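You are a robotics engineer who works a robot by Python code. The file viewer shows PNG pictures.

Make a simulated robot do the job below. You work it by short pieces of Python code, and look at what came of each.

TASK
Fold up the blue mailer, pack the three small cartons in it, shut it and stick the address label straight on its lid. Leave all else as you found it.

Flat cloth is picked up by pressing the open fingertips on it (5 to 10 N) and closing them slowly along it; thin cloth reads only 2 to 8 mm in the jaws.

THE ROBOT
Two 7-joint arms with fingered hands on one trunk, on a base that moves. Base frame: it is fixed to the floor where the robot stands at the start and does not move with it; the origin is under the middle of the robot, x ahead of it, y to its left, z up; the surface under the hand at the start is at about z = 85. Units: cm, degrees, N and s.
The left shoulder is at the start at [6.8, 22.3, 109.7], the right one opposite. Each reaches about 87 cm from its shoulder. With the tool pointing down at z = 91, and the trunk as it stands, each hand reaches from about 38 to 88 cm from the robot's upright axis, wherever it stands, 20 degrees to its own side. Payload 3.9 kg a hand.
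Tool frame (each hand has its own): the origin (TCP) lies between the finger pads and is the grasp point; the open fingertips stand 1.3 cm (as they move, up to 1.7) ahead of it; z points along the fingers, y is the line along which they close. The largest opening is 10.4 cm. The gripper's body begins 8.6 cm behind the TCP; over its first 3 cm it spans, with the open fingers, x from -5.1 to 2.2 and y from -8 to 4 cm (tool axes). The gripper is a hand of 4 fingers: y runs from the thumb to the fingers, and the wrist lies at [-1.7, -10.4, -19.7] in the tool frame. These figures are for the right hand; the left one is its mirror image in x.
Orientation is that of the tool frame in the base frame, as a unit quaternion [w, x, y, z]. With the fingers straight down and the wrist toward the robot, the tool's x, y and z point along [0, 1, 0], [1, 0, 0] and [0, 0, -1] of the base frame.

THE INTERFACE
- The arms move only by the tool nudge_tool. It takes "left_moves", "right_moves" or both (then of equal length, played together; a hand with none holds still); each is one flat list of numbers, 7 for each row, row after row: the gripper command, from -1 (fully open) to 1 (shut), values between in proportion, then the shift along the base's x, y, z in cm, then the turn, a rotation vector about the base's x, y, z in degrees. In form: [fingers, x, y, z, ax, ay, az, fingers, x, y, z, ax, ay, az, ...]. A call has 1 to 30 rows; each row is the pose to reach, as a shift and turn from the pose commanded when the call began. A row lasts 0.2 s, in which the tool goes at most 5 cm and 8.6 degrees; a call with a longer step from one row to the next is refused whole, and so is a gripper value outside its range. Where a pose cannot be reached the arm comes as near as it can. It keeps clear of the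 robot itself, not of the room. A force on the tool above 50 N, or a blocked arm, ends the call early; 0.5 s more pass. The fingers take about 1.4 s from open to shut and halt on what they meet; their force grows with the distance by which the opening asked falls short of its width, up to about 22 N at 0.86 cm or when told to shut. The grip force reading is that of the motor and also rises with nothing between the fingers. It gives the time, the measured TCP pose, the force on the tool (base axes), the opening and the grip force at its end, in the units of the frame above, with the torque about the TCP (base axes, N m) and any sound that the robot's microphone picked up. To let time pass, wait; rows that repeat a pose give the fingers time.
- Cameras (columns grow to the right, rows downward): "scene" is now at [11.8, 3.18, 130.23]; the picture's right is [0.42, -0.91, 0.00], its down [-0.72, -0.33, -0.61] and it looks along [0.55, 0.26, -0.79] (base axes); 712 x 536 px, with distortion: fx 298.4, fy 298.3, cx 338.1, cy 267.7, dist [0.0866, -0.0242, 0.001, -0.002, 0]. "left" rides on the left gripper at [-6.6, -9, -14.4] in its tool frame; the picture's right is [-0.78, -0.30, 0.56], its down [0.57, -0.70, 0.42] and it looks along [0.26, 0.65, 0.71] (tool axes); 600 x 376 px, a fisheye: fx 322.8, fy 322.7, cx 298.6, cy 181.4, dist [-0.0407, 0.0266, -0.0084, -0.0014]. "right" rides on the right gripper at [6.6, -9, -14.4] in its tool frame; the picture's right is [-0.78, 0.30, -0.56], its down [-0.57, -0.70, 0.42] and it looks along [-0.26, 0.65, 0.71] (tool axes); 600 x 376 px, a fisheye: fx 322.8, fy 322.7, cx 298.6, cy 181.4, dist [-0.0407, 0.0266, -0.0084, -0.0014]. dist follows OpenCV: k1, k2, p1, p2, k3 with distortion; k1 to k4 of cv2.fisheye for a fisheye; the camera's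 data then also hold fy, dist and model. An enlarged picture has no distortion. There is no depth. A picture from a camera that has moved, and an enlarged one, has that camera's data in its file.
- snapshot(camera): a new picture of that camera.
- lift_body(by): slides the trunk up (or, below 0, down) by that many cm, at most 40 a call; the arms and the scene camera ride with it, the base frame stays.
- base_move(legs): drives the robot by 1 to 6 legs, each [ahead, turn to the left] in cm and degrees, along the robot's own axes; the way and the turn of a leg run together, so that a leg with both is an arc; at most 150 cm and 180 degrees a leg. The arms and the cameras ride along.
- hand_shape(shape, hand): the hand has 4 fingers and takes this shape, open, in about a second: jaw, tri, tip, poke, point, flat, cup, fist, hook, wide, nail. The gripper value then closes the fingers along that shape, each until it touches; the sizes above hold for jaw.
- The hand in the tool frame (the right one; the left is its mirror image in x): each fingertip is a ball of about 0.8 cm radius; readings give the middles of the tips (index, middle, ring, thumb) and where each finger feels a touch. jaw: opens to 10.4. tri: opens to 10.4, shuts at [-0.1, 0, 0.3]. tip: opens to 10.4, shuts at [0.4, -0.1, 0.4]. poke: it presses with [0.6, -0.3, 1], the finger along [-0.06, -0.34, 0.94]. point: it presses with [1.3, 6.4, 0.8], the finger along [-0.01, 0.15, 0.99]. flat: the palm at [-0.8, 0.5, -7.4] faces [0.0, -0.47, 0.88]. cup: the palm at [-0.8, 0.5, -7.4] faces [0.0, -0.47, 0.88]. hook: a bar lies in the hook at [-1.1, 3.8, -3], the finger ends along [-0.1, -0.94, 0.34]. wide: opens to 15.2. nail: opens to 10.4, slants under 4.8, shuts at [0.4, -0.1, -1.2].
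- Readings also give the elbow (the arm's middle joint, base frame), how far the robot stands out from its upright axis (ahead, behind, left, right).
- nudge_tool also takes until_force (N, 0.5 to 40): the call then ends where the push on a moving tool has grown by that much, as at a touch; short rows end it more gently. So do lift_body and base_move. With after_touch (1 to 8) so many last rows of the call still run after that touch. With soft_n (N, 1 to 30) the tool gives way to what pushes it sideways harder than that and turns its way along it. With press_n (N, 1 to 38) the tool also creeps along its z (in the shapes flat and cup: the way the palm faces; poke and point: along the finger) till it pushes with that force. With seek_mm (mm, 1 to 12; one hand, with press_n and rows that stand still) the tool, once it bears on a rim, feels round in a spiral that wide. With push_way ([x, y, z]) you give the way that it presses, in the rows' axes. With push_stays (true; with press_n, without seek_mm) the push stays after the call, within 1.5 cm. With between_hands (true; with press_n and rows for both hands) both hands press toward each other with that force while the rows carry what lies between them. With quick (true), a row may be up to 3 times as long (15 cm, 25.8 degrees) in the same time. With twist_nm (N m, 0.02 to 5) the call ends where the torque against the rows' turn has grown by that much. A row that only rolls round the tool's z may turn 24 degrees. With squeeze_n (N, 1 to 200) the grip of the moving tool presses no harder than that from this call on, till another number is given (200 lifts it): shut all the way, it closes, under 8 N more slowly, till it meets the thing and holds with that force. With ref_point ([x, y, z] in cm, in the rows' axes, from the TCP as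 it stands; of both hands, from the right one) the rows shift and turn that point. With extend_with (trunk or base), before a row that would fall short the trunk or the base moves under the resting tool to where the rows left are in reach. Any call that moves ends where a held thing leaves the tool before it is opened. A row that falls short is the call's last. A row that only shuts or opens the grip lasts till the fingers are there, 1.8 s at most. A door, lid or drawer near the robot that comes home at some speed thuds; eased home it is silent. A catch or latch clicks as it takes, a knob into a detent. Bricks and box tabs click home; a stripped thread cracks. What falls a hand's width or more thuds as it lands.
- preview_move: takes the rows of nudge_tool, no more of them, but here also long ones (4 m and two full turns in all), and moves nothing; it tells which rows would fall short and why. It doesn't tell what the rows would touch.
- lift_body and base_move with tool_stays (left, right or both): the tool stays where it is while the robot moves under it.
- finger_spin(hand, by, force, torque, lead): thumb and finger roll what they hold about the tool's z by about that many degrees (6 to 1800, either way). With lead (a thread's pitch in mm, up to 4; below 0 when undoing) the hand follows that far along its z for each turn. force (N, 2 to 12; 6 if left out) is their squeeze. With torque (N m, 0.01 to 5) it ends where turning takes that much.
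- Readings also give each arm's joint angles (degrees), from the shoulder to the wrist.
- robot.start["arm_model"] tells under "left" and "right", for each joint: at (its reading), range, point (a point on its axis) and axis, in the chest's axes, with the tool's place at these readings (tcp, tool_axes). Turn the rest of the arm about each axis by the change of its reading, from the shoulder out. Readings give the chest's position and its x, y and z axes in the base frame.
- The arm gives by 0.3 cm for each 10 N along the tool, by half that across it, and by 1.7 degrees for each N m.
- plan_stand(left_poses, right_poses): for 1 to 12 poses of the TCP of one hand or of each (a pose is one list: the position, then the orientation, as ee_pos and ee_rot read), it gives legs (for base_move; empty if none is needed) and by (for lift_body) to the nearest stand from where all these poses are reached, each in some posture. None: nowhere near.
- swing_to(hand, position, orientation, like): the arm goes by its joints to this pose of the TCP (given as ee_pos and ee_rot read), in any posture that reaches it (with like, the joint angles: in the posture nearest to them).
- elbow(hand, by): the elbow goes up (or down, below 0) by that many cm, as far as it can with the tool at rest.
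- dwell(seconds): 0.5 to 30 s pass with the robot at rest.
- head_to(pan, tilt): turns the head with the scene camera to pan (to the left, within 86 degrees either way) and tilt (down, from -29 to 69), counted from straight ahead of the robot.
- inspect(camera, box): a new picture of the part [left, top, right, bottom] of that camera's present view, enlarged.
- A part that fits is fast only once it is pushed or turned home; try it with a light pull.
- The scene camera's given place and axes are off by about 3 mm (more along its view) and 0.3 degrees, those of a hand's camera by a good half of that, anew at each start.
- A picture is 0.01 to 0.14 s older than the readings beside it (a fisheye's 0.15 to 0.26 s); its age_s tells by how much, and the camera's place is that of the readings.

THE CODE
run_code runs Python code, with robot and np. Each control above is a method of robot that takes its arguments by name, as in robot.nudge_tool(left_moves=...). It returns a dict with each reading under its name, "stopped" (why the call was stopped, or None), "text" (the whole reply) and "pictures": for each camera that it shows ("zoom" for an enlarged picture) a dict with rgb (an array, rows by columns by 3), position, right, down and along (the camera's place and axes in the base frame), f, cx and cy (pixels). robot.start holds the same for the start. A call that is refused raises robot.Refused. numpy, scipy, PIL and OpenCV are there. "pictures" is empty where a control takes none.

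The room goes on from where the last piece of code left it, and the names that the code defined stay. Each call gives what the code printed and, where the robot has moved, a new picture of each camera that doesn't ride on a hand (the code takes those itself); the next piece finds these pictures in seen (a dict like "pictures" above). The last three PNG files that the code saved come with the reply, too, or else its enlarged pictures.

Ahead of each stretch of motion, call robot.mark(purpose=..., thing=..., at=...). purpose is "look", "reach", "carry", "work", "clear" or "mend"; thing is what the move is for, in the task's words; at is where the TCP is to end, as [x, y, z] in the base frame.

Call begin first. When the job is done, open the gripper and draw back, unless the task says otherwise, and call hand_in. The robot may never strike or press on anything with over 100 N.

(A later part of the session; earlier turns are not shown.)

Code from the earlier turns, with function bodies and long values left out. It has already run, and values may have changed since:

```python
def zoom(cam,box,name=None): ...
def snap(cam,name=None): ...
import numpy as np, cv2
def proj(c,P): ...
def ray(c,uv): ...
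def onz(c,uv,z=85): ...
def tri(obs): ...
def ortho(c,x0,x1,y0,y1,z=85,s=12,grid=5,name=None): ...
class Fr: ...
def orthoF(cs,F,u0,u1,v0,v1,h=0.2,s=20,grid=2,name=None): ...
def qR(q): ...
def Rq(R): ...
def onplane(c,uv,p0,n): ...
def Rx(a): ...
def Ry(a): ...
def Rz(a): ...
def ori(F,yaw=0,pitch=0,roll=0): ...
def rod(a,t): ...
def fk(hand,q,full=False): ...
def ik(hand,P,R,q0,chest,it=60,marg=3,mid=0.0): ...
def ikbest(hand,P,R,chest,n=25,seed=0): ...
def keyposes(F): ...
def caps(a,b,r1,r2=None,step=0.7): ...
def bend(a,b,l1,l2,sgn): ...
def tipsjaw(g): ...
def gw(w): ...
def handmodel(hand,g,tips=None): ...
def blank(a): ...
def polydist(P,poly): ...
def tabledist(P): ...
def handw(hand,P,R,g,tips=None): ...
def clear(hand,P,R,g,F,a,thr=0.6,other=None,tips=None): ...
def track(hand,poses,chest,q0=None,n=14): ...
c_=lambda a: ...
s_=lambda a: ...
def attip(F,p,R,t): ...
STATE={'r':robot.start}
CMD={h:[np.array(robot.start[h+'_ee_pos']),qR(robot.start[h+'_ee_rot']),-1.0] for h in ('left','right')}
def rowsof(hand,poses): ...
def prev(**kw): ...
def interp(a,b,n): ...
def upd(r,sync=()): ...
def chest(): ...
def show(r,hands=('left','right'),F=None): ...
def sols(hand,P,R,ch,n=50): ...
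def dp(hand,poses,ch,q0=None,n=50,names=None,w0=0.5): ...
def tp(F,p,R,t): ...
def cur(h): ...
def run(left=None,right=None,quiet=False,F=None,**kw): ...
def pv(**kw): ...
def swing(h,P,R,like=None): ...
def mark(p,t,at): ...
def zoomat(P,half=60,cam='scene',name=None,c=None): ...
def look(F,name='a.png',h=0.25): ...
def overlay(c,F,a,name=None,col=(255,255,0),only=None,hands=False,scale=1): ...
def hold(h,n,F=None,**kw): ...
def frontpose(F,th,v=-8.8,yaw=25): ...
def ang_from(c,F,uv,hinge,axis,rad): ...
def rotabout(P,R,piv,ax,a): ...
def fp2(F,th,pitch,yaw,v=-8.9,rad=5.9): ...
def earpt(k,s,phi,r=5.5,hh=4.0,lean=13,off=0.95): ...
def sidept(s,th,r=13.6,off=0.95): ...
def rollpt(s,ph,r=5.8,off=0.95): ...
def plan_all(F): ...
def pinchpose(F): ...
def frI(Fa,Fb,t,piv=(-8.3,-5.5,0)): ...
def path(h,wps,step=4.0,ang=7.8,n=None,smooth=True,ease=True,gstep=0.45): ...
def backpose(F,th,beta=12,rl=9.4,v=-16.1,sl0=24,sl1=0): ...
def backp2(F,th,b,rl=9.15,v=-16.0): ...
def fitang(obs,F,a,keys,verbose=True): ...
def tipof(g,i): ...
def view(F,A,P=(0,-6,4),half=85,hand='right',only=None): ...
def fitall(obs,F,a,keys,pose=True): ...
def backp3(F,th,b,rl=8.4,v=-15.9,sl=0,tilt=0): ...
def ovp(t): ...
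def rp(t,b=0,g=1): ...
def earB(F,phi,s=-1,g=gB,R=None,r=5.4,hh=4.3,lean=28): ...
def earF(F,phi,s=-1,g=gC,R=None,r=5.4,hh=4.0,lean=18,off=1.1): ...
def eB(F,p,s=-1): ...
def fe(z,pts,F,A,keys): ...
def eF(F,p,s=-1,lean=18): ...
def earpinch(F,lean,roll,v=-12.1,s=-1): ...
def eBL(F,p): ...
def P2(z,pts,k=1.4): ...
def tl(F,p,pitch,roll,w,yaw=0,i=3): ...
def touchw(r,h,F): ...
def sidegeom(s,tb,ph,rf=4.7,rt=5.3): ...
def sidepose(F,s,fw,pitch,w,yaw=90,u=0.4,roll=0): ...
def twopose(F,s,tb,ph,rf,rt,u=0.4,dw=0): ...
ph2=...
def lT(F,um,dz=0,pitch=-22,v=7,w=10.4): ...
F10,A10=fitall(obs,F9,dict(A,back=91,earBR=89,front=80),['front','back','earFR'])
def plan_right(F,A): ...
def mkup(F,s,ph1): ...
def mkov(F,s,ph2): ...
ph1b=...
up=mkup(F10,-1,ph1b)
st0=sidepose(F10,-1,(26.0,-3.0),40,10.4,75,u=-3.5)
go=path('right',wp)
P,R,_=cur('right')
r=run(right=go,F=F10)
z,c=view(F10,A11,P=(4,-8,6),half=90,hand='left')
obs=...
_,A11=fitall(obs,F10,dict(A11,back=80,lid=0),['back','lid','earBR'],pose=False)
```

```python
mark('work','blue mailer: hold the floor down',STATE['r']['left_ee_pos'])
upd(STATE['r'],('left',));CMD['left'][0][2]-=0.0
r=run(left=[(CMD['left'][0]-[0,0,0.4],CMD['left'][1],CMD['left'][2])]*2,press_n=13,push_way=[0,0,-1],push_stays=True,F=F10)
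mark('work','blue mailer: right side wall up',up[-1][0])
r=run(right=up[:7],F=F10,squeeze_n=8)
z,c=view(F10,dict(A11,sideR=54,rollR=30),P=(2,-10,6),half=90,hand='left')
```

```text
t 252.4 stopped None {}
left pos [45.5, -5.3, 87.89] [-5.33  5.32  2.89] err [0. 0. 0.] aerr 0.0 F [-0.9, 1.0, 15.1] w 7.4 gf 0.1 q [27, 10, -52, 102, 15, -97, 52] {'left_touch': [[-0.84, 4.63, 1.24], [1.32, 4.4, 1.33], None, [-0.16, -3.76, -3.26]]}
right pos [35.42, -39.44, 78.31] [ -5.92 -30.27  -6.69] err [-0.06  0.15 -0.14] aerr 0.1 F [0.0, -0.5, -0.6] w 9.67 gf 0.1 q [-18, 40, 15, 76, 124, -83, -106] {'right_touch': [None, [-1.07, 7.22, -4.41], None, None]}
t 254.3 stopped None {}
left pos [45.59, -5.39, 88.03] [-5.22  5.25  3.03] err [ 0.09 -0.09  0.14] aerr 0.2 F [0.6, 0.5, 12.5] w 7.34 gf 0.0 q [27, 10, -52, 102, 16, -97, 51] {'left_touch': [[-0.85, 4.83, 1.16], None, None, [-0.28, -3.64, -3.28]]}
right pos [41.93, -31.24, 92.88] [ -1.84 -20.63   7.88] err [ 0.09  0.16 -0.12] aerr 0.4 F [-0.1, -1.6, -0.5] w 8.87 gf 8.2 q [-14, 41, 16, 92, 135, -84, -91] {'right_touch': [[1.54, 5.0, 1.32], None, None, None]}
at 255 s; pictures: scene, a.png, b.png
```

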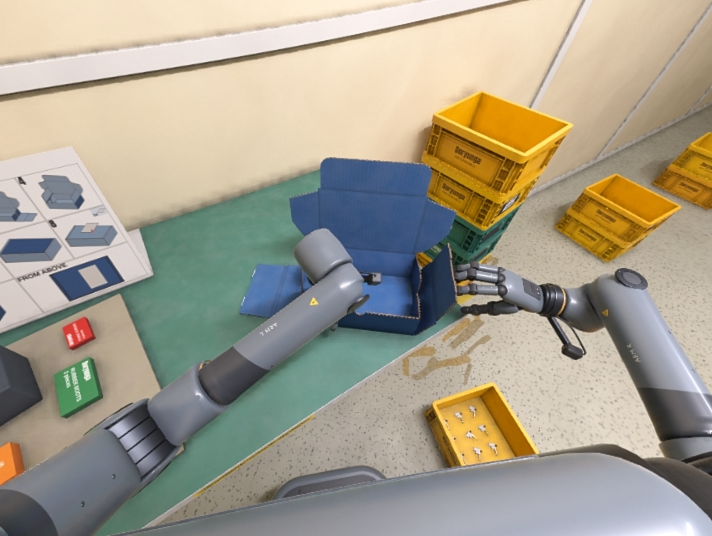

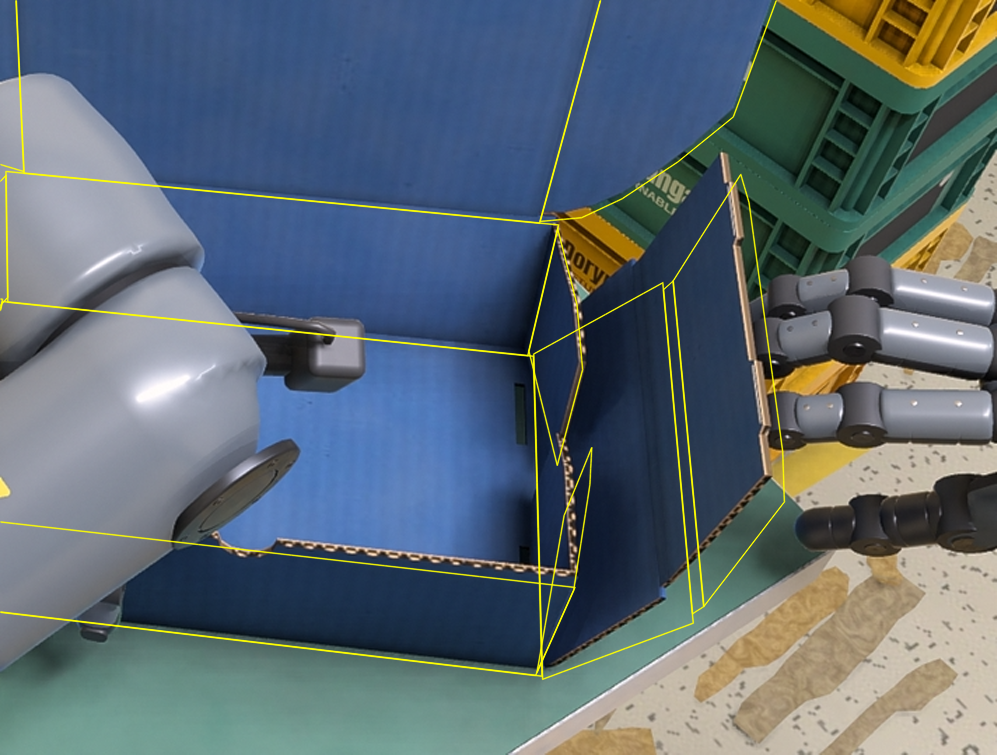

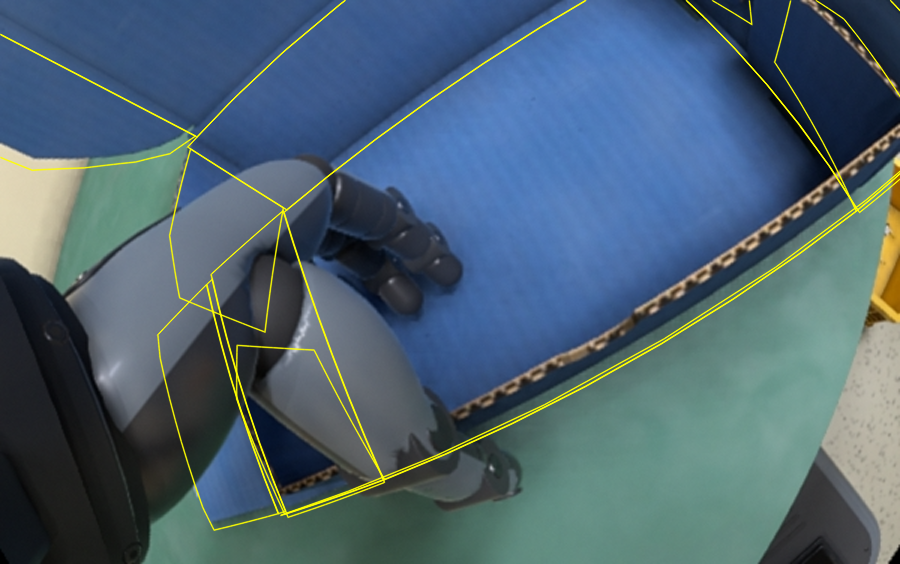

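```python
print(r['right_fingertips'])
obs=P2(z,[((724,153),'innerR',(7.35,-27.25)),((771,476),'innerR',(-7.35,-27.25)),((664,599),'sideR',(-8,-19.5)),((632,260),'sideR',(8,-19.5)),((545,668),'sideR',(-8,-12.22)),((574,573),'front',(-15.15,-11.95)),((557,222),'earBR',(14.95,-11.95)),((562,434),'earFR',(-13.4,-19.4)),((530,352),'floor',(7.87,-12.1))],1.4)
F11,A12=fitall(obs,F10,dict(A11,sideR=58,rollR=25,earFR=88),['sideR','rollR','front','back','earFR'])
overlay(z,F11,A12,'a.png',scale=1.4)
Pm=np.array(r['right_ee_pos']);Rm=qR(r['right_ee_rot'])
print(np.round(F11.l(Pm+np.array(r['right_fingertips'])@Rm.T),2))
```

```text
[[1.12, 4.51, 0.57], [-1.05, 4.99, 0.41], [-3.39, 4.81, 0.02], [-0.01, -4.23, 0.48]]
F [ 49.47 -11.95] -15.0 {'sideR': np.float64(66.1), 'rollR': np.float64(12.4), 'front': np.float64(91.6), 'back': np.float64(76.4), 'earFR': np.float64(88.5)} res [1, -1, -1, 1, -1, 0, 1, 0, 0, 2, 2, 0, -1, 0, 0, 0, 0, -2]
[[ -3.08 -17.42  11.25]
 [ -0.91 -17.53  11.75]
 [  1.37 -18.21  11.84]
 [ -2.48 -22.6    4.14]]
at 255 s; pictures: a.png
```

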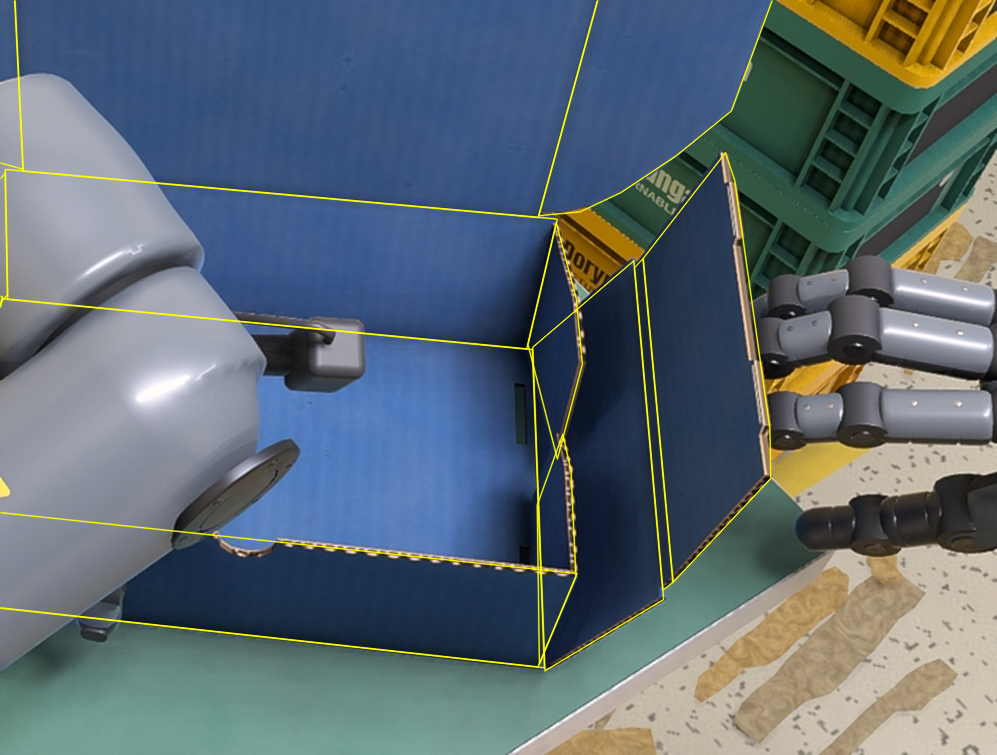

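```python
up=mkup(F11,-1,ph1b);ov=[twopose(F11,-1,tb,ph,rf,rt,u=0.0) for tb,ph,rf,rt in ph2]
r=run(right=up[7:]+ov[:1],F=F11,squeeze_n=10)
print(r['right_fingertips'])
z,c=view(F11,dict(A12,sideR=90,rollR=47),P=(2,-10,6),half=90,hand='left')
```

```text
t 256.8 stopped None {}
left pos [45.6, -5.4, 88.01] [-5.43  5.33  3.01] err [ 0.1  -0.1   0.12] aerr 0.2 F [2.0, 0.9, 13.6] w 7.25 gf 0.0 q [27, 10, -52, 102, 15, -97, 51] {'left_touch': [[-0.82, 4.96, 1.21], None, None, [-0.31, -3.87, -3.3]]}
right pos [45.32, -22.75, 94.02] [ -1.21 -11.5    9.02] err [-0.1   0.04  0.08] aerr 0.5 F [-1.9, -6.5, 2.5] w 6.0 gf 0.2 q [-5, 37, 8, 93, 132, -80, -89] {'right_touch': [None, [-0.98, 3.59, 1.31], None, [0.0, -3.55, 0.91]]}
[[1.03, 3.87, 0.4], [-1.13, 3.73, 0.42], [-3.34, 3.85, -0.03], [0.07, -3.98, 0.27]]
at 257 s; pictures: scene, a.png, b.png
```

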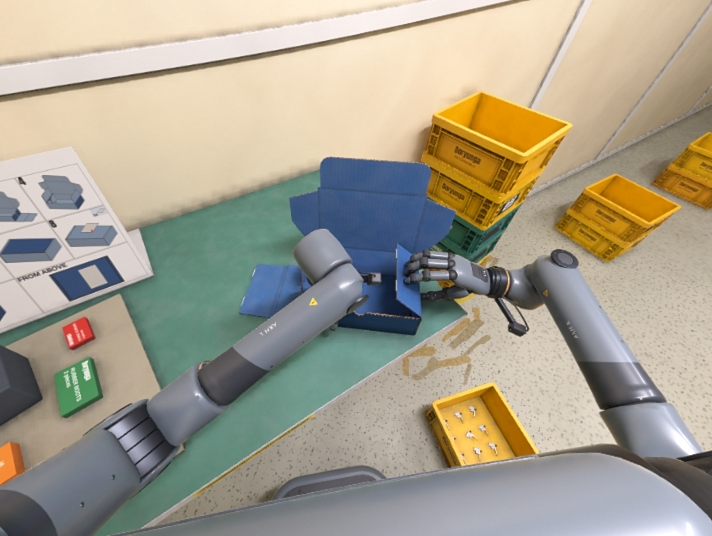

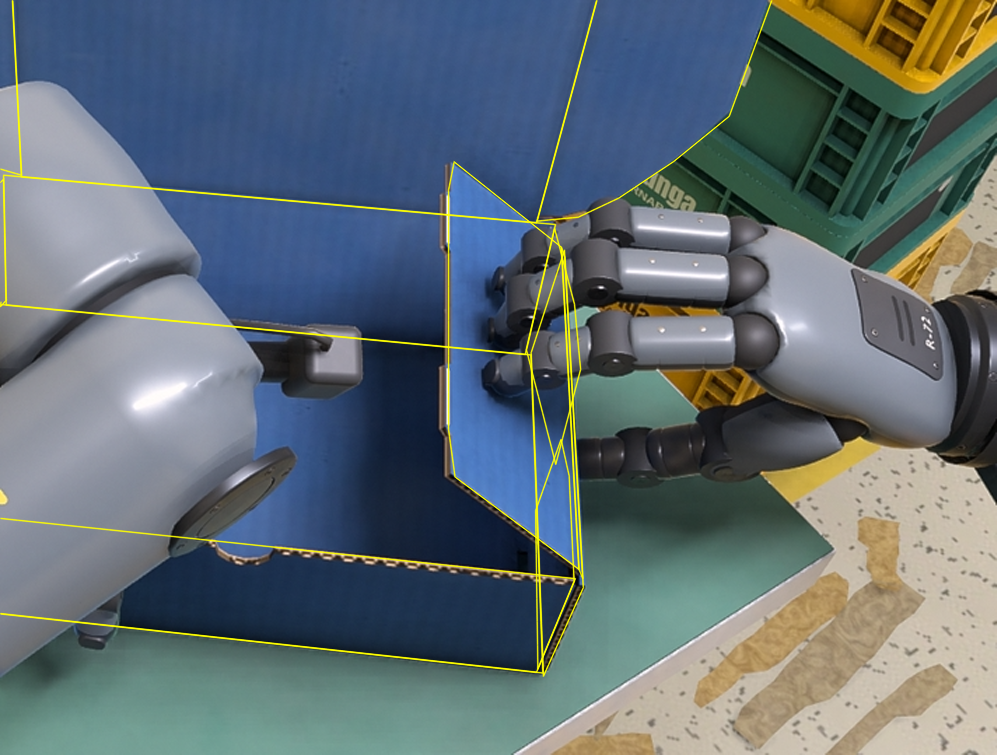

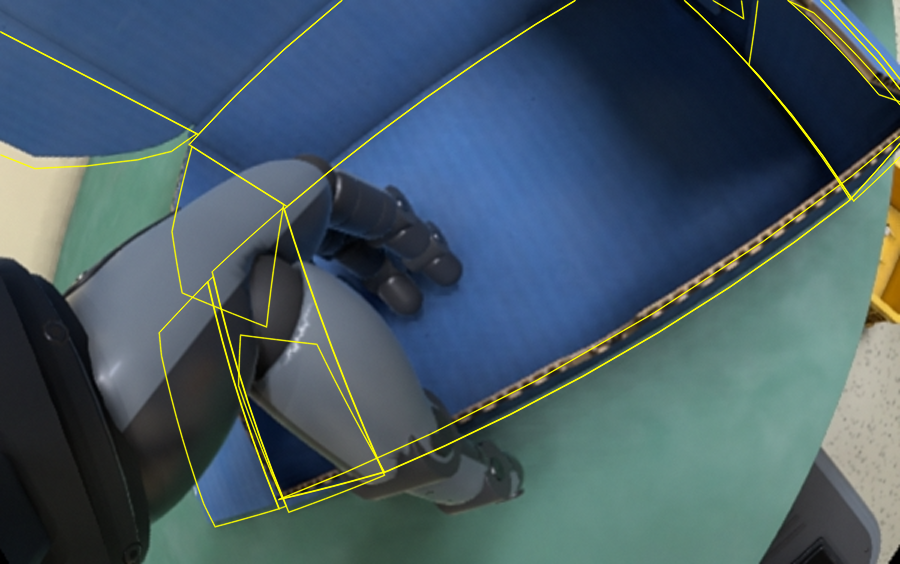

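```python
S=snap('scene');z=zoomat(F11.w((-7,-10,6)),32,c=S);overlay(z,F11,dict(A12,sideR=90,rollR=47,front=90),'a.png',scale=1.4,only=['front','innerR'])
c=snap('right');overlay(c,F11,dict(A12,sideR=90,rollR=47,front=90),'b.png',scale=1.5)
```

```text
at 257 s; pictures: a.png, b.png
```

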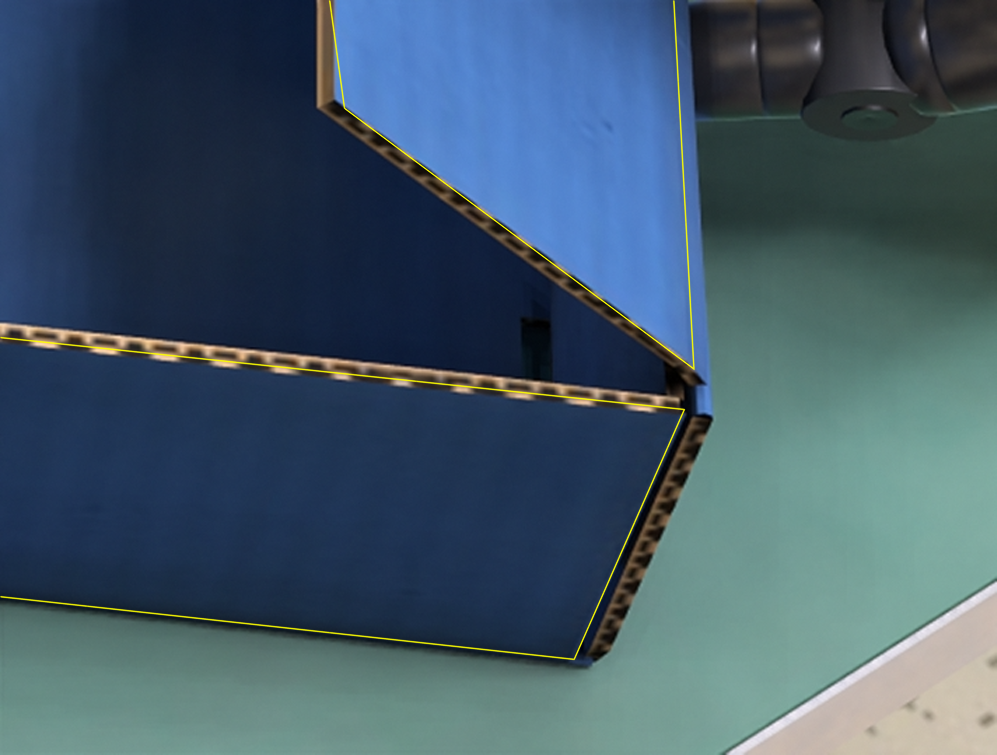

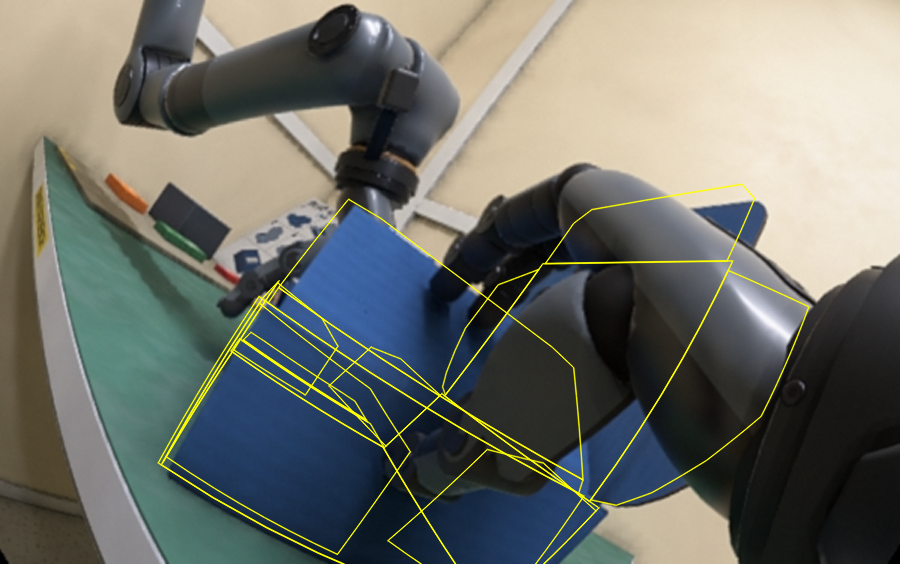

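```python
def twop(F,s,tb,ph,rf,rt,u=0.0,to=0.15):
    f,t=sidegeom(s,tb,ph,rf,rt);t=t+[to,0];d=f-t
    return sidepose(F,s,f,np.degrees(np.arctan2(d[1],-d[0])),np.linalg.norm(d)-1.6,u=u)
ov=[twop(F11,-1,*q) for q in ph2]
mark('work','blue mailer: right inner wall rolled over',ov[-1][0])
r=run(right=ov[1:8],F=F11)
print(r['right_fingertips'])
z,c=view(F11,dict(A12,sideR=90,rollR=124),P=(0,-10,6),half=70,hand='left')
```

```text
t 258.8 stopped None {}
left pos [45.45, -5.25, 88.06] [-5.62  5.44  3.06] err [-0.05  0.05  0.17] aerr 0.4 F [5.2, 0.4, 11.7] w 7.16 gf 0.0 q [27, 10, -52, 102, 15, -97, 51] {'left_touch': [[-0.78, 4.98, 1.22], None, None, None]}
right pos [45.87, -21.3, 92.54] [-1.06 -9.96  7.54] err [0.13 0.33 1.68] aerr 2.5 F [-3.7, -5.8, 29.6] w 4.9 gf 8.0 q [2, 60, -13, 119, 93, -62, -50] {'right_touch': [[1.41, 3.17, 1.28], [-0.85, 2.89, 1.14], None, [0.01, -2.74, 0.41]]}
[[1.01, 3.04, 0.38], [-1.07, 3.14, 0.15], [-3.21, 2.66, 0.01], [-0.07, -3.34, 0.3]]
at 259 s; pictures: scene, a.png, b.png
```

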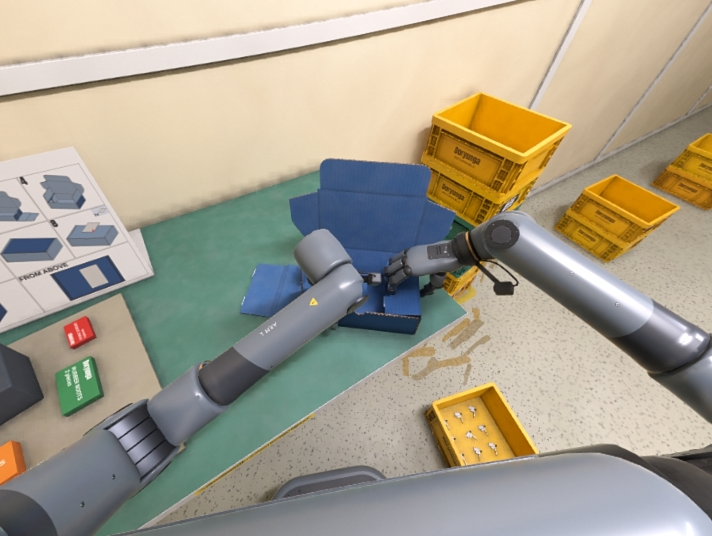

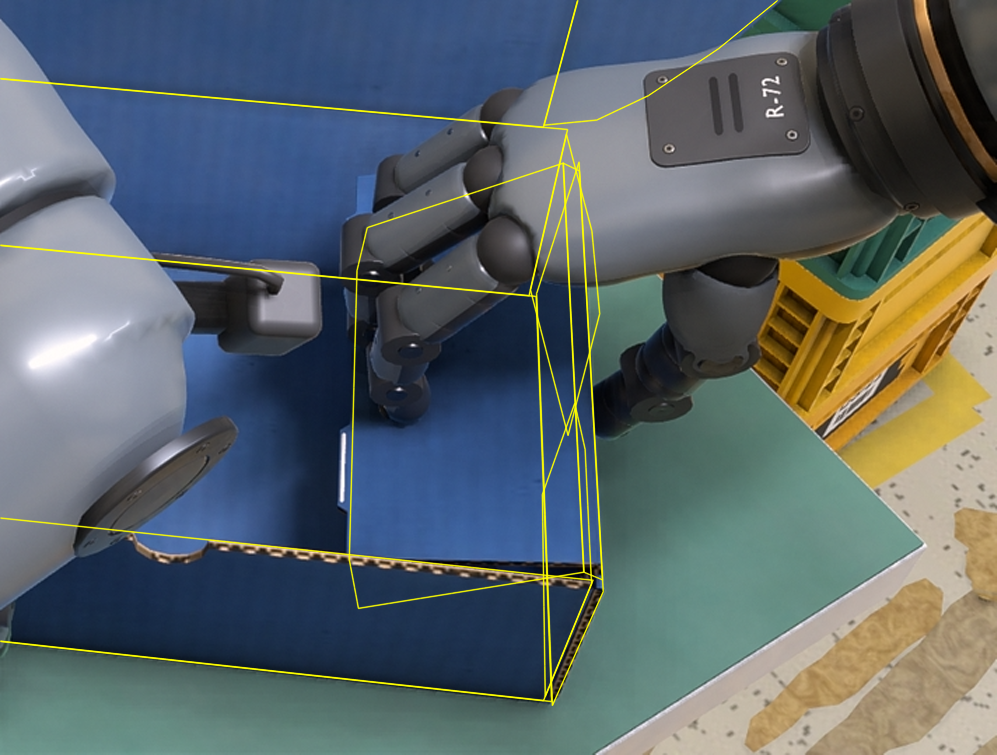

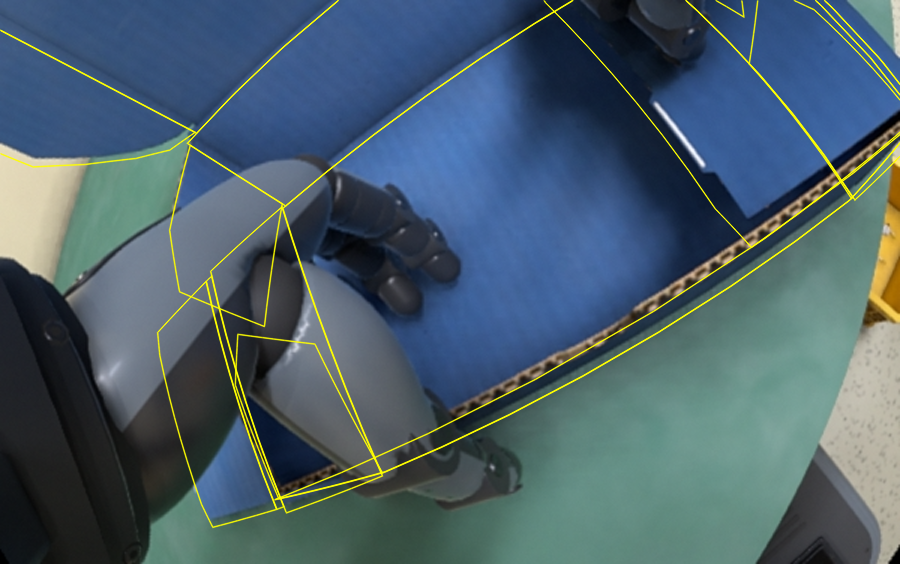

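```python
S=snap('scene');z1=zoomat(F11.w((-7.5,-9,7)),24,c=S,name='a.png')
z2=zoom('left',[400,0,600,140],'b.png')
c=snap('right','c.png')
print(STATE['r']['right_ft_torque'])
```

```text
[1.1, -0.07, 0.05]
at 259 s; pictures: a.png, b.png, c.png
```

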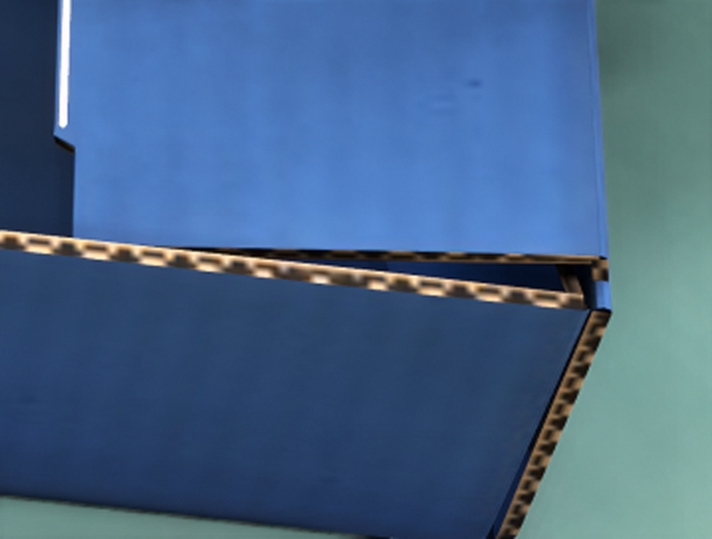

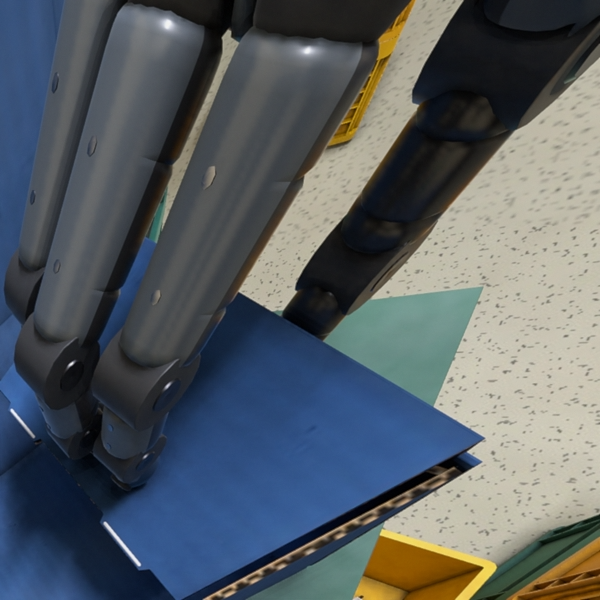

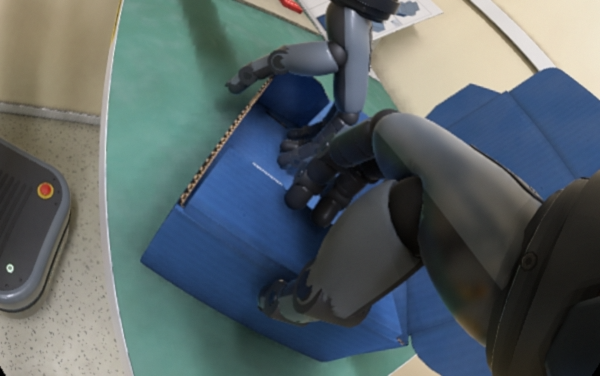

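```python
def earL(F,lean,phi,roll,yaw,r=5.5,hh=4.0):
    p=earpt(1,1,phi,r=r,hh=hh,lean=lean,off=0);R=ori(F,yaw,0,-roll)
    return F.w(p)-R@np.array([0,0,.35]),R
A13=dict(A12,front=91,back=76.4,sideR=90,rollR=103,earFL=75,earBL=71)
upd(STATE['r'],('left',))
Pl,Rl,gl=cur('left');rr=STATE['r']
othR=handw('right',np.array(rr['right_ee_pos']),qR(rr['right_ee_rot']),CMD['right'][2])
Pp,Rp=earL(F11,13.6,73,-8,-98)
print(np.round(F11.l(Pp),2))
wp=[(Pl+F11.R@[-0.3,0,2.0],Rl,gl),(F11.w((-5.6,6.3,10.5)),ori(F11,-6,-18,0),gl),(F11.w((-3.2,10,12)),ori(F11,-45,-8,4),-0.2),(Pp+F11.R@[-1.2,0,5.6],ori(F11,-92,0,9),0.0),(Pp+F11.R@[-0.6,0,3],Rp,0.0),(Pp,Rp,0.0)]
Lp=path('left',wp)
for p in Lp: print(np.round(F11.l(p[0]),1),round(p[2],2),clear('left',*p,F11,A13,0.9,other=othR))
pullL=[earL(F11,l,ph,ro,yw)+(1.0,) for l,ph,ro,yw in [(10.5,76,-10.5,-97),(7.5,79,-13,-96),(4.5,82,-15.5,-95),(1.5,85,-18,-93),(-0.5,87,-19.5,-92)]]
for p,l in zip(pullL,(10.5,7.5,4.5,1.5,-.5)): print(np.round(F11.l(p[0]),1),clear('left',*p,F11,dict(A13,back=90-l),0.9,other=othR))
pv(left=Lp+pullL)
```

```text
[ 3.65 13.56  5.57]
[-5.9  5.5  5.7] -0.4 []
[-5.7  6.2 10.3] -0.4 []
[-5.3  6.9 11. ] -0.37 []
[-4.9  7.7 11.5] -0.33 []
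[-4.4  8.5 11.8] -0.29 []
[-3.9  9.3 11.9] -0.24 []
[-3.2 10.  12. ] -0.2 []
[-2.5 10.6 12. ] -0.17 []
[-1.5 11.4 11.9] -0.13 []
[-0.4 12.1 11.8] -0.1 []
[ 0.7 12.8 11.7] -0.06 []
[ 1.7 13.3 11.4] -0.03 []
[ 2.6 13.6 10.8] 0.0 []
[ 3.3 13.6  7.5] 0.0 []
[ 3.7 13.6  5.6] 0.0 []
[ 3.3 13.3  5.3] ['earBL/thumb -0.5']
[ 3.  13.   5.1] ['earBL/thumb -0.8']
[ 2.7 12.7  4.9] ['earBL/thumbM -0.8']
[ 2.4 12.4  4.6] ['earBL/thumbM -1.0']
[ 2.2 12.2  4.4] ['earBL/thumbM -1.1']
left 20 ['every row is in reach']
at 259 s; pictures: scene
```

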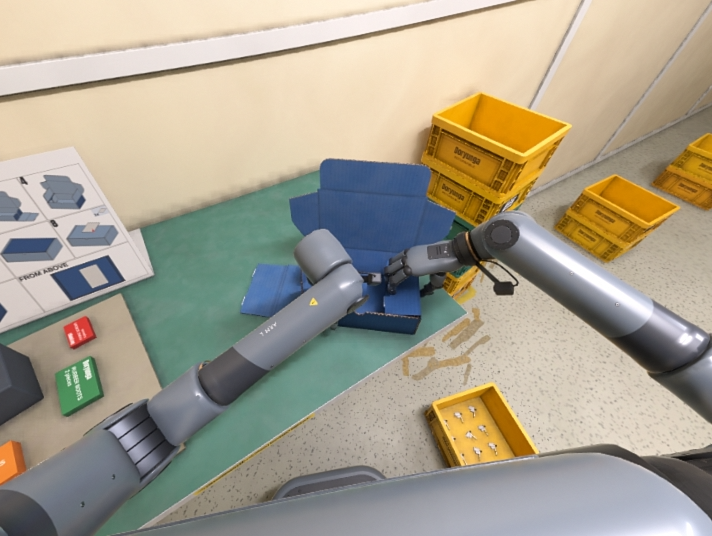

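```python
mark('mend','blue mailer: back left ear',Pp)
CMD['left'][0][2]-=0.7
r=run(left=Lp[:13],F=F11)
z,c=view(F11,A13,P=(0,2,5),half=110,hand='left')
```

```text
t 262.6 stopped None {}
left pos [55.42, 0.78, 95.63] [ 2.45 13.84 10.63] err [-0.08  0.28 -0.22] aerr 1.9 F [-0.4, -1.1, -0.4] w 5.27 gf 0.1 q [44, 29, -38, 95, 77, -81, -58] {}
right pos [45.88, -21.29, 92.52] [-1.05 -9.95  7.52] err [0.14 0.34 1.66] aerr 2.5 F [-4.0, -6.1, 29.6] w 4.83 gf 5.9 q [2, 60, -13, 119, 94, -62, -50] {'right_touch': [[1.4, 3.22, 1.27], [-0.84, 2.89, 1.18], None, [0.0, -2.87, 0.4]]}
at 263 s; pictures: scene, a.png, b.png
```

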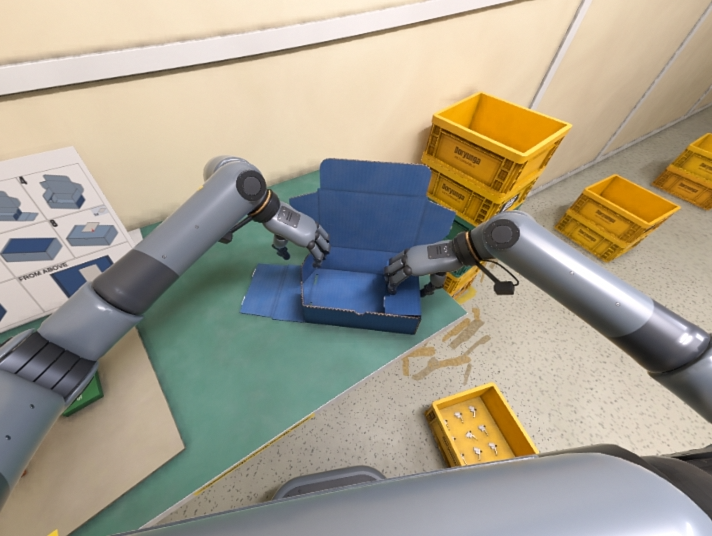

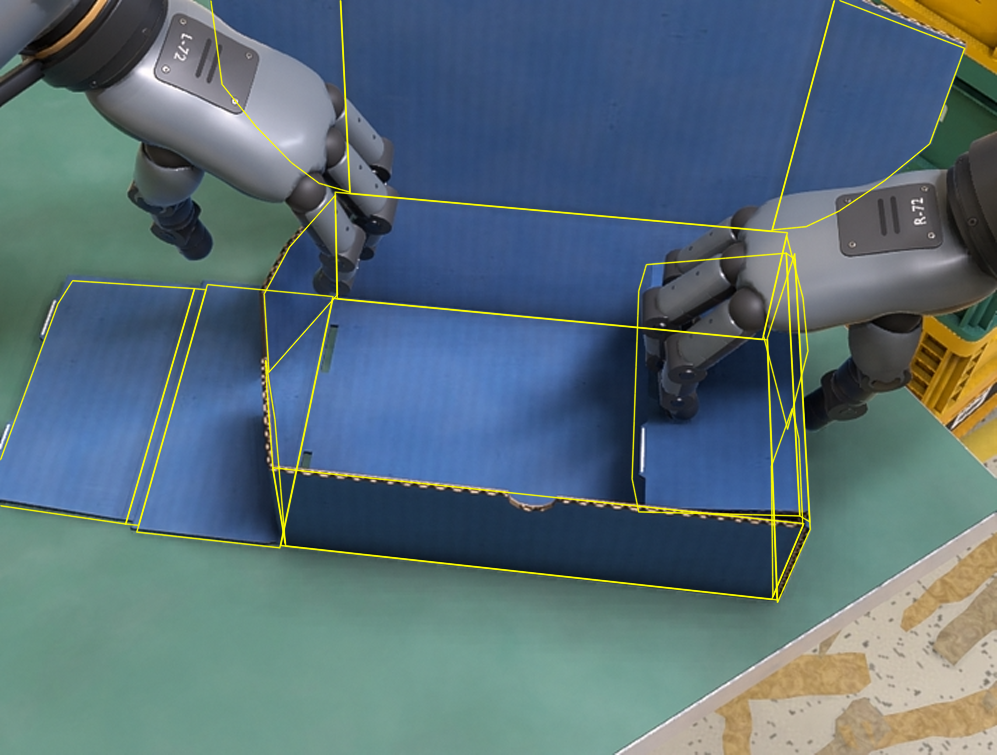

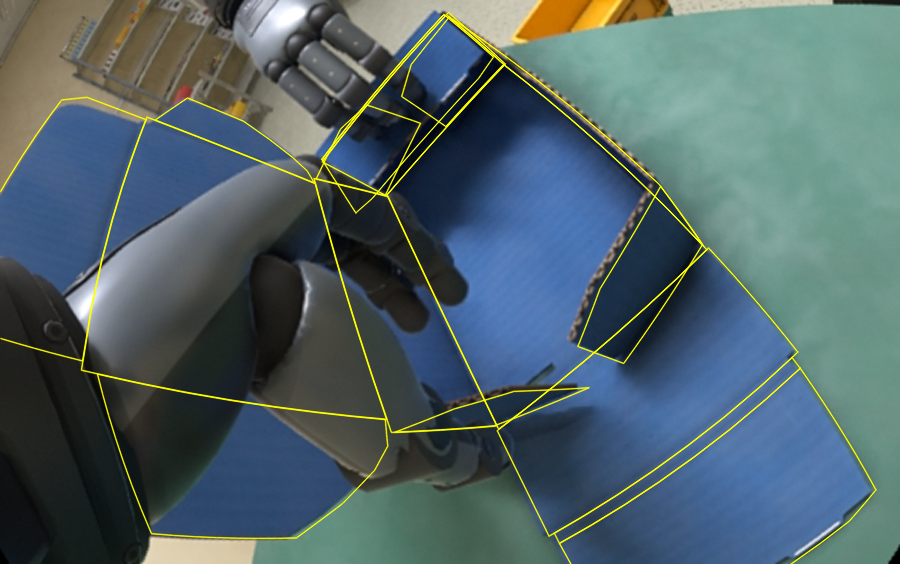

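```python
z2=zoom('left',[205,60,305,160],'c.png')
upd(STATE['r'],('left',))
Lp2=path('left',[(Pp+F11.R@[-0.5,0,2.5],Rp,0.05),(Pp,Rp,0.3)])
r=run(left=Lp2,F=F11,quiet=True);print(r['stopped'],r['left_touch'])
r=run(left=[(Pp,Rp,1.0)],F=F11,squeeze_n=14)
z,c=view(F11,A13,P=(0,2,5),half=110,hand='right')
```

```text
Traceback (most recent call last):
  File "code104", line 5, in <module>
    r=run(left=Lp2,F=F11,quiet=True);print(r['stopped'],r['left_touch'])
                                                        ~^^^^^^^^^^^^^^
KeyError: 'left_touch'
at 264 s; pictures: scene, c.png
```

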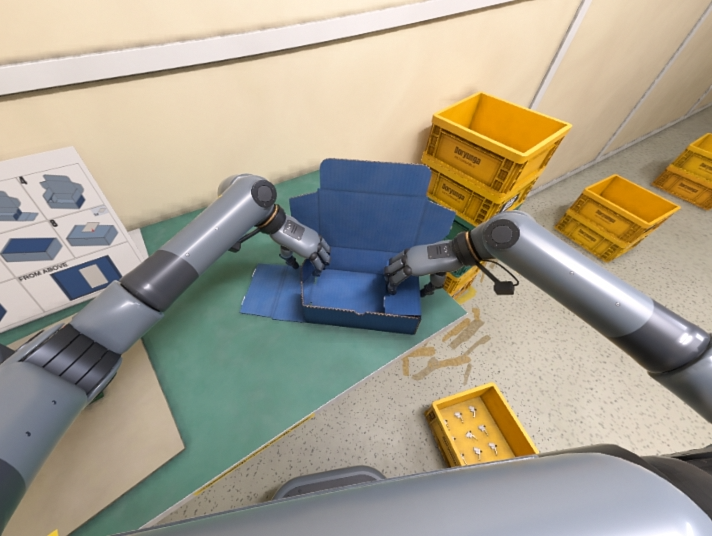

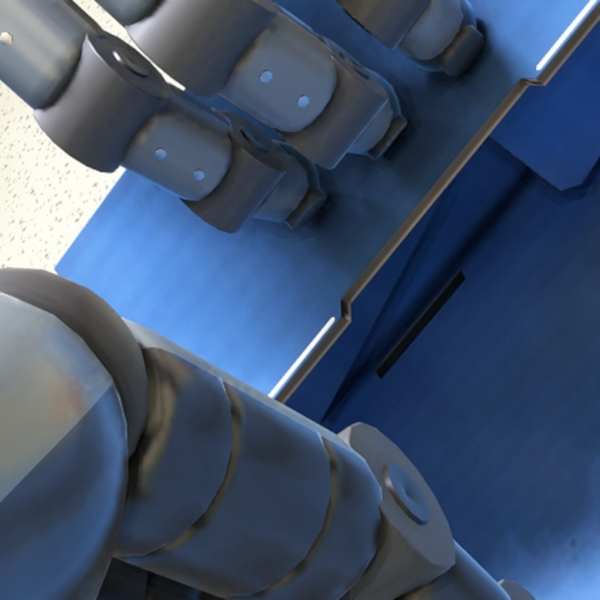

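```python
r=run(left=[(Pp,Rp,1.0)],F=F11,squeeze_n=14)
rr=r;Pm=np.array(r['right_ee_pos']);Rm=qR(r['right_ee_rot'])
print(np.round(F11.l(Pm+np.array(r['right_fingertips'])@Rm.T),2))
for p,q in zip(ov[3:9],ph2[3:9]):
    print(q[1],np.round(F11.l(p[0]),2),np.round(F11.l(p[0]+tipsjaw(p[2])[[1,3]]@p[1].T),2).tolist(),round((1-p[2])*5.2,2))
```

```text
t 265.8 stopped None {}
left pos [56.5, 0.01, 90.7] [ 3.7  13.38  5.7 ] err [-0.   -0.19  0.13] aerr 0.1 F [-0.5, -1.1, -0.9] w 0.58 gf 4.5 q [45, 25, -40, 83, 79, -80, -69] {'left_mean force': [0.04, -0.14, 0.04], 'left_touch': [None, None, [3.26, 0.19, 0.15], None]}
right pos [45.89, -21.29, 92.51] [-1.04 -9.94  7.51] err [0.15 0.34 1.65] aerr 2.5 F [-4.2, -5.2, 29.8] w 4.83 gf 5.3 q [2, 60, -13, 119, 94, -62, -50] {'right_mean force': [-3.98, -5.5, 29.83], 'right_touch': [[1.42, 3.22, 1.12], [-0.81, 2.88, 1.05], None, [-0.03, -2.83, 0.37]]}
[[ -1.99  -6.89   7.79]
 [  0.    -6.82   7.95]
 [  2.14  -7.34   8.04]
 [ -0.93 -13.17   6.61]]
80 [ -1.1  -10.55   7.94] [[0.0, -7.33, 9.69], [-1.1, -13.48, 5.67]] 5.7
91 [ -1.1  -10.36   7.5 ] [[-0.0, -7.03, 8.77], [-1.1, -13.46, 5.68]] 5.48
102 [ -1.1  -10.25   6.99] [[-0.0, -6.9, 7.8], [-1.1, -13.44, 5.59]] 5.25
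113 [ -1.1  -10.23   6.42] [[-0.0, -6.95, 6.84], [-1.1, -13.42, 5.4]] 4.97
124 [ -1.1  -10.31   5.86] [[-0.0, -7.18, 5.9], [-1.1, -13.4, 5.2]] 4.6
135 [ -1.1  -10.47   5.27] [[-0.0, -7.58, 5.03], [-1.1, -13.39, 4.9]] 4.14
at 266 s; pictures: scene
```

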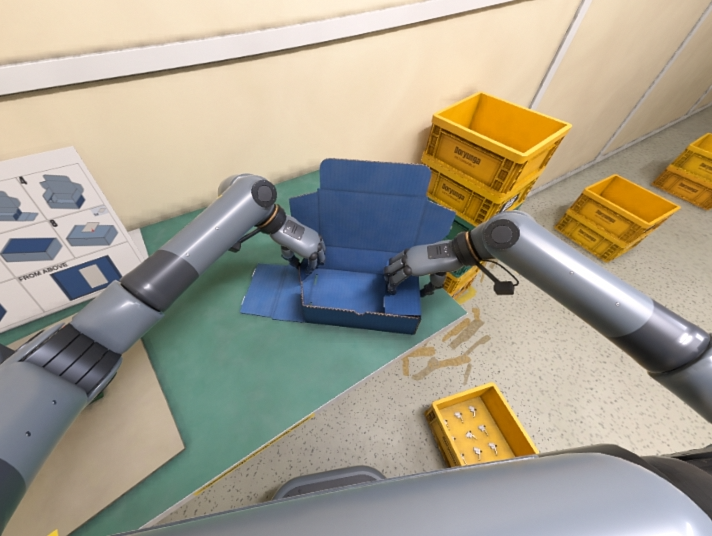

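```python
Pr,Rr,gr=cur('right')
un=[(Pr+F11.R@[0,0.25,1.0],Rr,gr),(Pr+F11.R@[0,0.45,2.0],Rr,gr),(Pr+F11.R@[0,0.5,2.35],Rr,gr)]
mark('mend','blue mailer: back wall upright',pullL[-1][0])
L=[cur('left')]*3+pullL+[pullL[-1]]
r=run(left=L,right=un,F=F11)
z,c=view(F11,dict(A13,back=90,earBL=87,lid=7),P=(0,0,5),half=110,hand='right')
```

```text
t 267.7 stopped None {}
left pos [55.09, -0.73, 89.53] [ 2.53 12.3   4.53] err [ 0.3  -0.03  0.15] aerr 0.2 F [0.6, 1.5, 1.8] w 0.31 gf 13.8 q [34, 29, -41, 99, 67, -67, -64] {'left_touch': [[-0.72, -0.23, 0.24], [1.1, -0.2, 0.25], None, [-0.07, -0.56, 0.25]]}
right pos [45.9, -20.98, 93.18] [-1.11 -9.64  8.18] err [ 0.03  0.16 -0.03] aerr 0.5 F [-0.6, -0.3, 0.7] w 4.22 gf 1.0 q [4, 61, -13, 121, 92, -63, -46] {'right_touch': [None, [-0.7, 2.69, 1.2], None, [0.0, -2.18, 0.47]]}
at 268 s; pictures: scene, a.png, b.png
```

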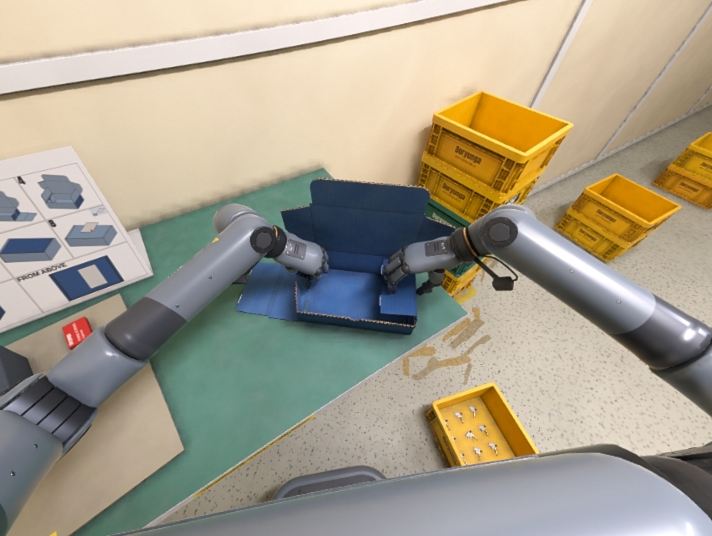

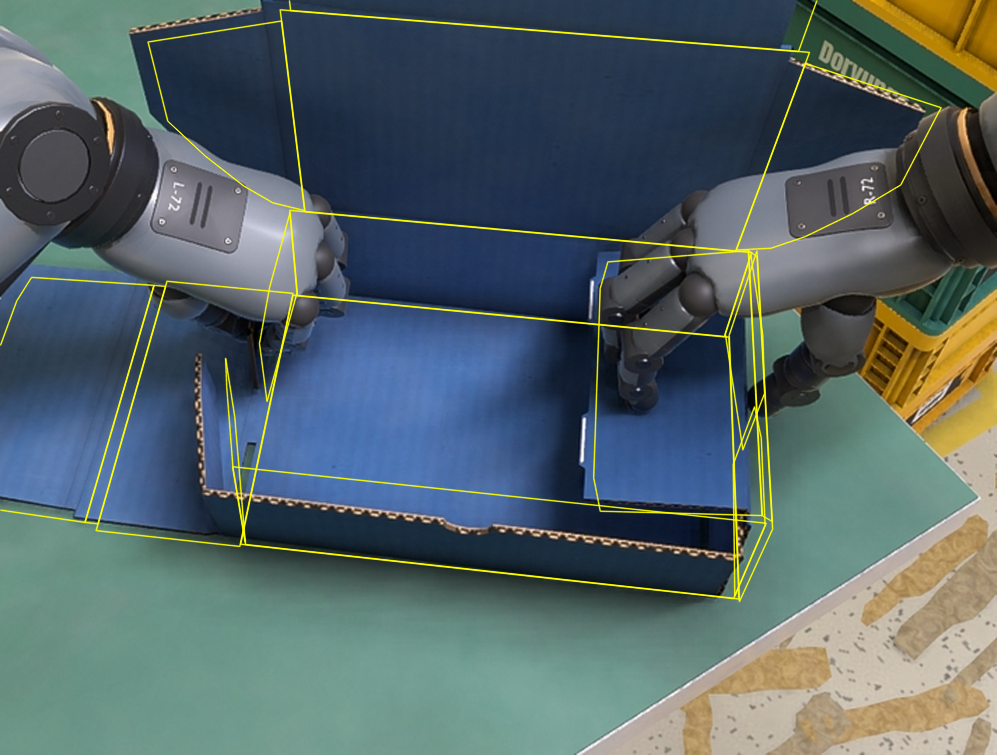

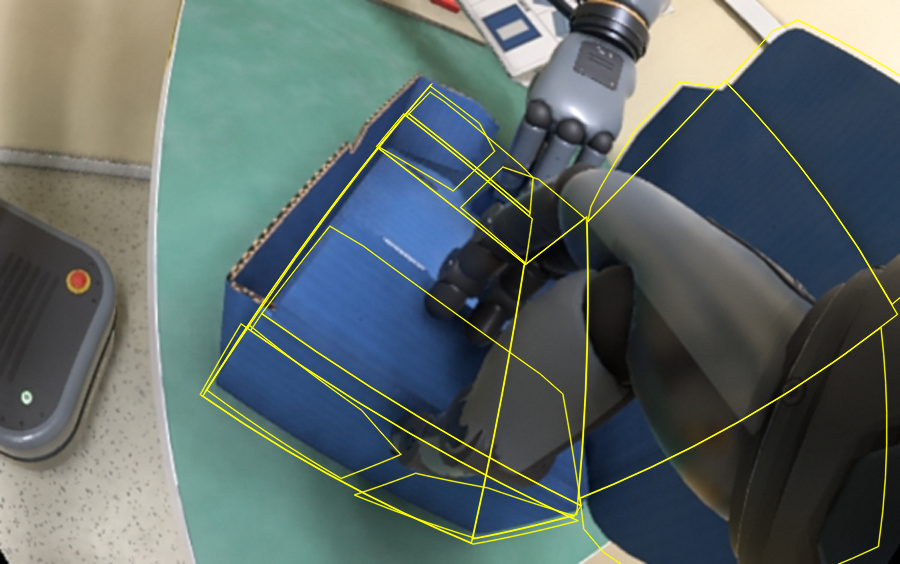

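```python
obs=P2(z,[((74,516),'sideL',(-8,19.5)),((219,535),'sideL',(-8,12.22)),((204,491),'front',(-15.15,11.95)),((739,556),'front',(-15.15,-11.95)),((722,596),'front',(-7.87,-11.95)),((130,31),'flapL',(27.6,17.4)),((585,498),'innerR',(-7.35,-27.25)),((599,252),'innerR',(7.35,-27.25)),((747,528),'sideR',(-8,-19.5))],1.4)
F12,A14=fitall(obs,F11,dict(A13,back=90,lid=7,front=77,earBL=87),['front','lid','sideR','rollR'])
S=snap('scene');z1=zoomat(F12.w((-7,-10,6)),32,c=S);overlay(z1,F12,A14,'a.png',scale=1.4,only=['front','innerR','earFR'])
c=snap('left');overlay(c,F12,A14,'b.png',scale=1.5)
show(STATE['r'],F=F12)
```

```text
F [ 49.9  -11.14] -16.05 {'front': np.float64(77.5), 'lid': np.float64(7.0), 'sideR': np.float64(88.3), 'rollR': np.float64(99.8)} res [3, 1, 1, 1, 0, -1, 2, 1, -8, 0, 2, 1, -3, 1, -2, -1, 4, -1]
t 267.7 stopped None {}
left pos [55.09, -0.73, 89.53] [ 2.11 11.44  4.53] err [ 0.3  -0.03  0.15] aerr 0.2 F [0.6, 1.5, 1.8] w 0.31 gf 13.8 q [34, 29, -41, 99, 67, -67, -64] {'left_touch': [[-0.72, -0.23, 0.24], [1.1, -0.2, 0.25], None, [-0.07, -0.56, 0.25]]}
right pos [45.9, -20.98, 93.18] [ -1.12 -10.56   8.18] err [ 0.03  0.16 -0.03] aerr 0.5 F [-0.6, -0.3, 0.7] w 4.22 gf 1.0 q [4, 61, -13, 121, 92, -63, -46] {'right_touch': [None, [-0.7, 2.69, 1.2], None, [0.0, -2.18, 0.47]]}
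at 268 s; pictures: a.png, b.png
```

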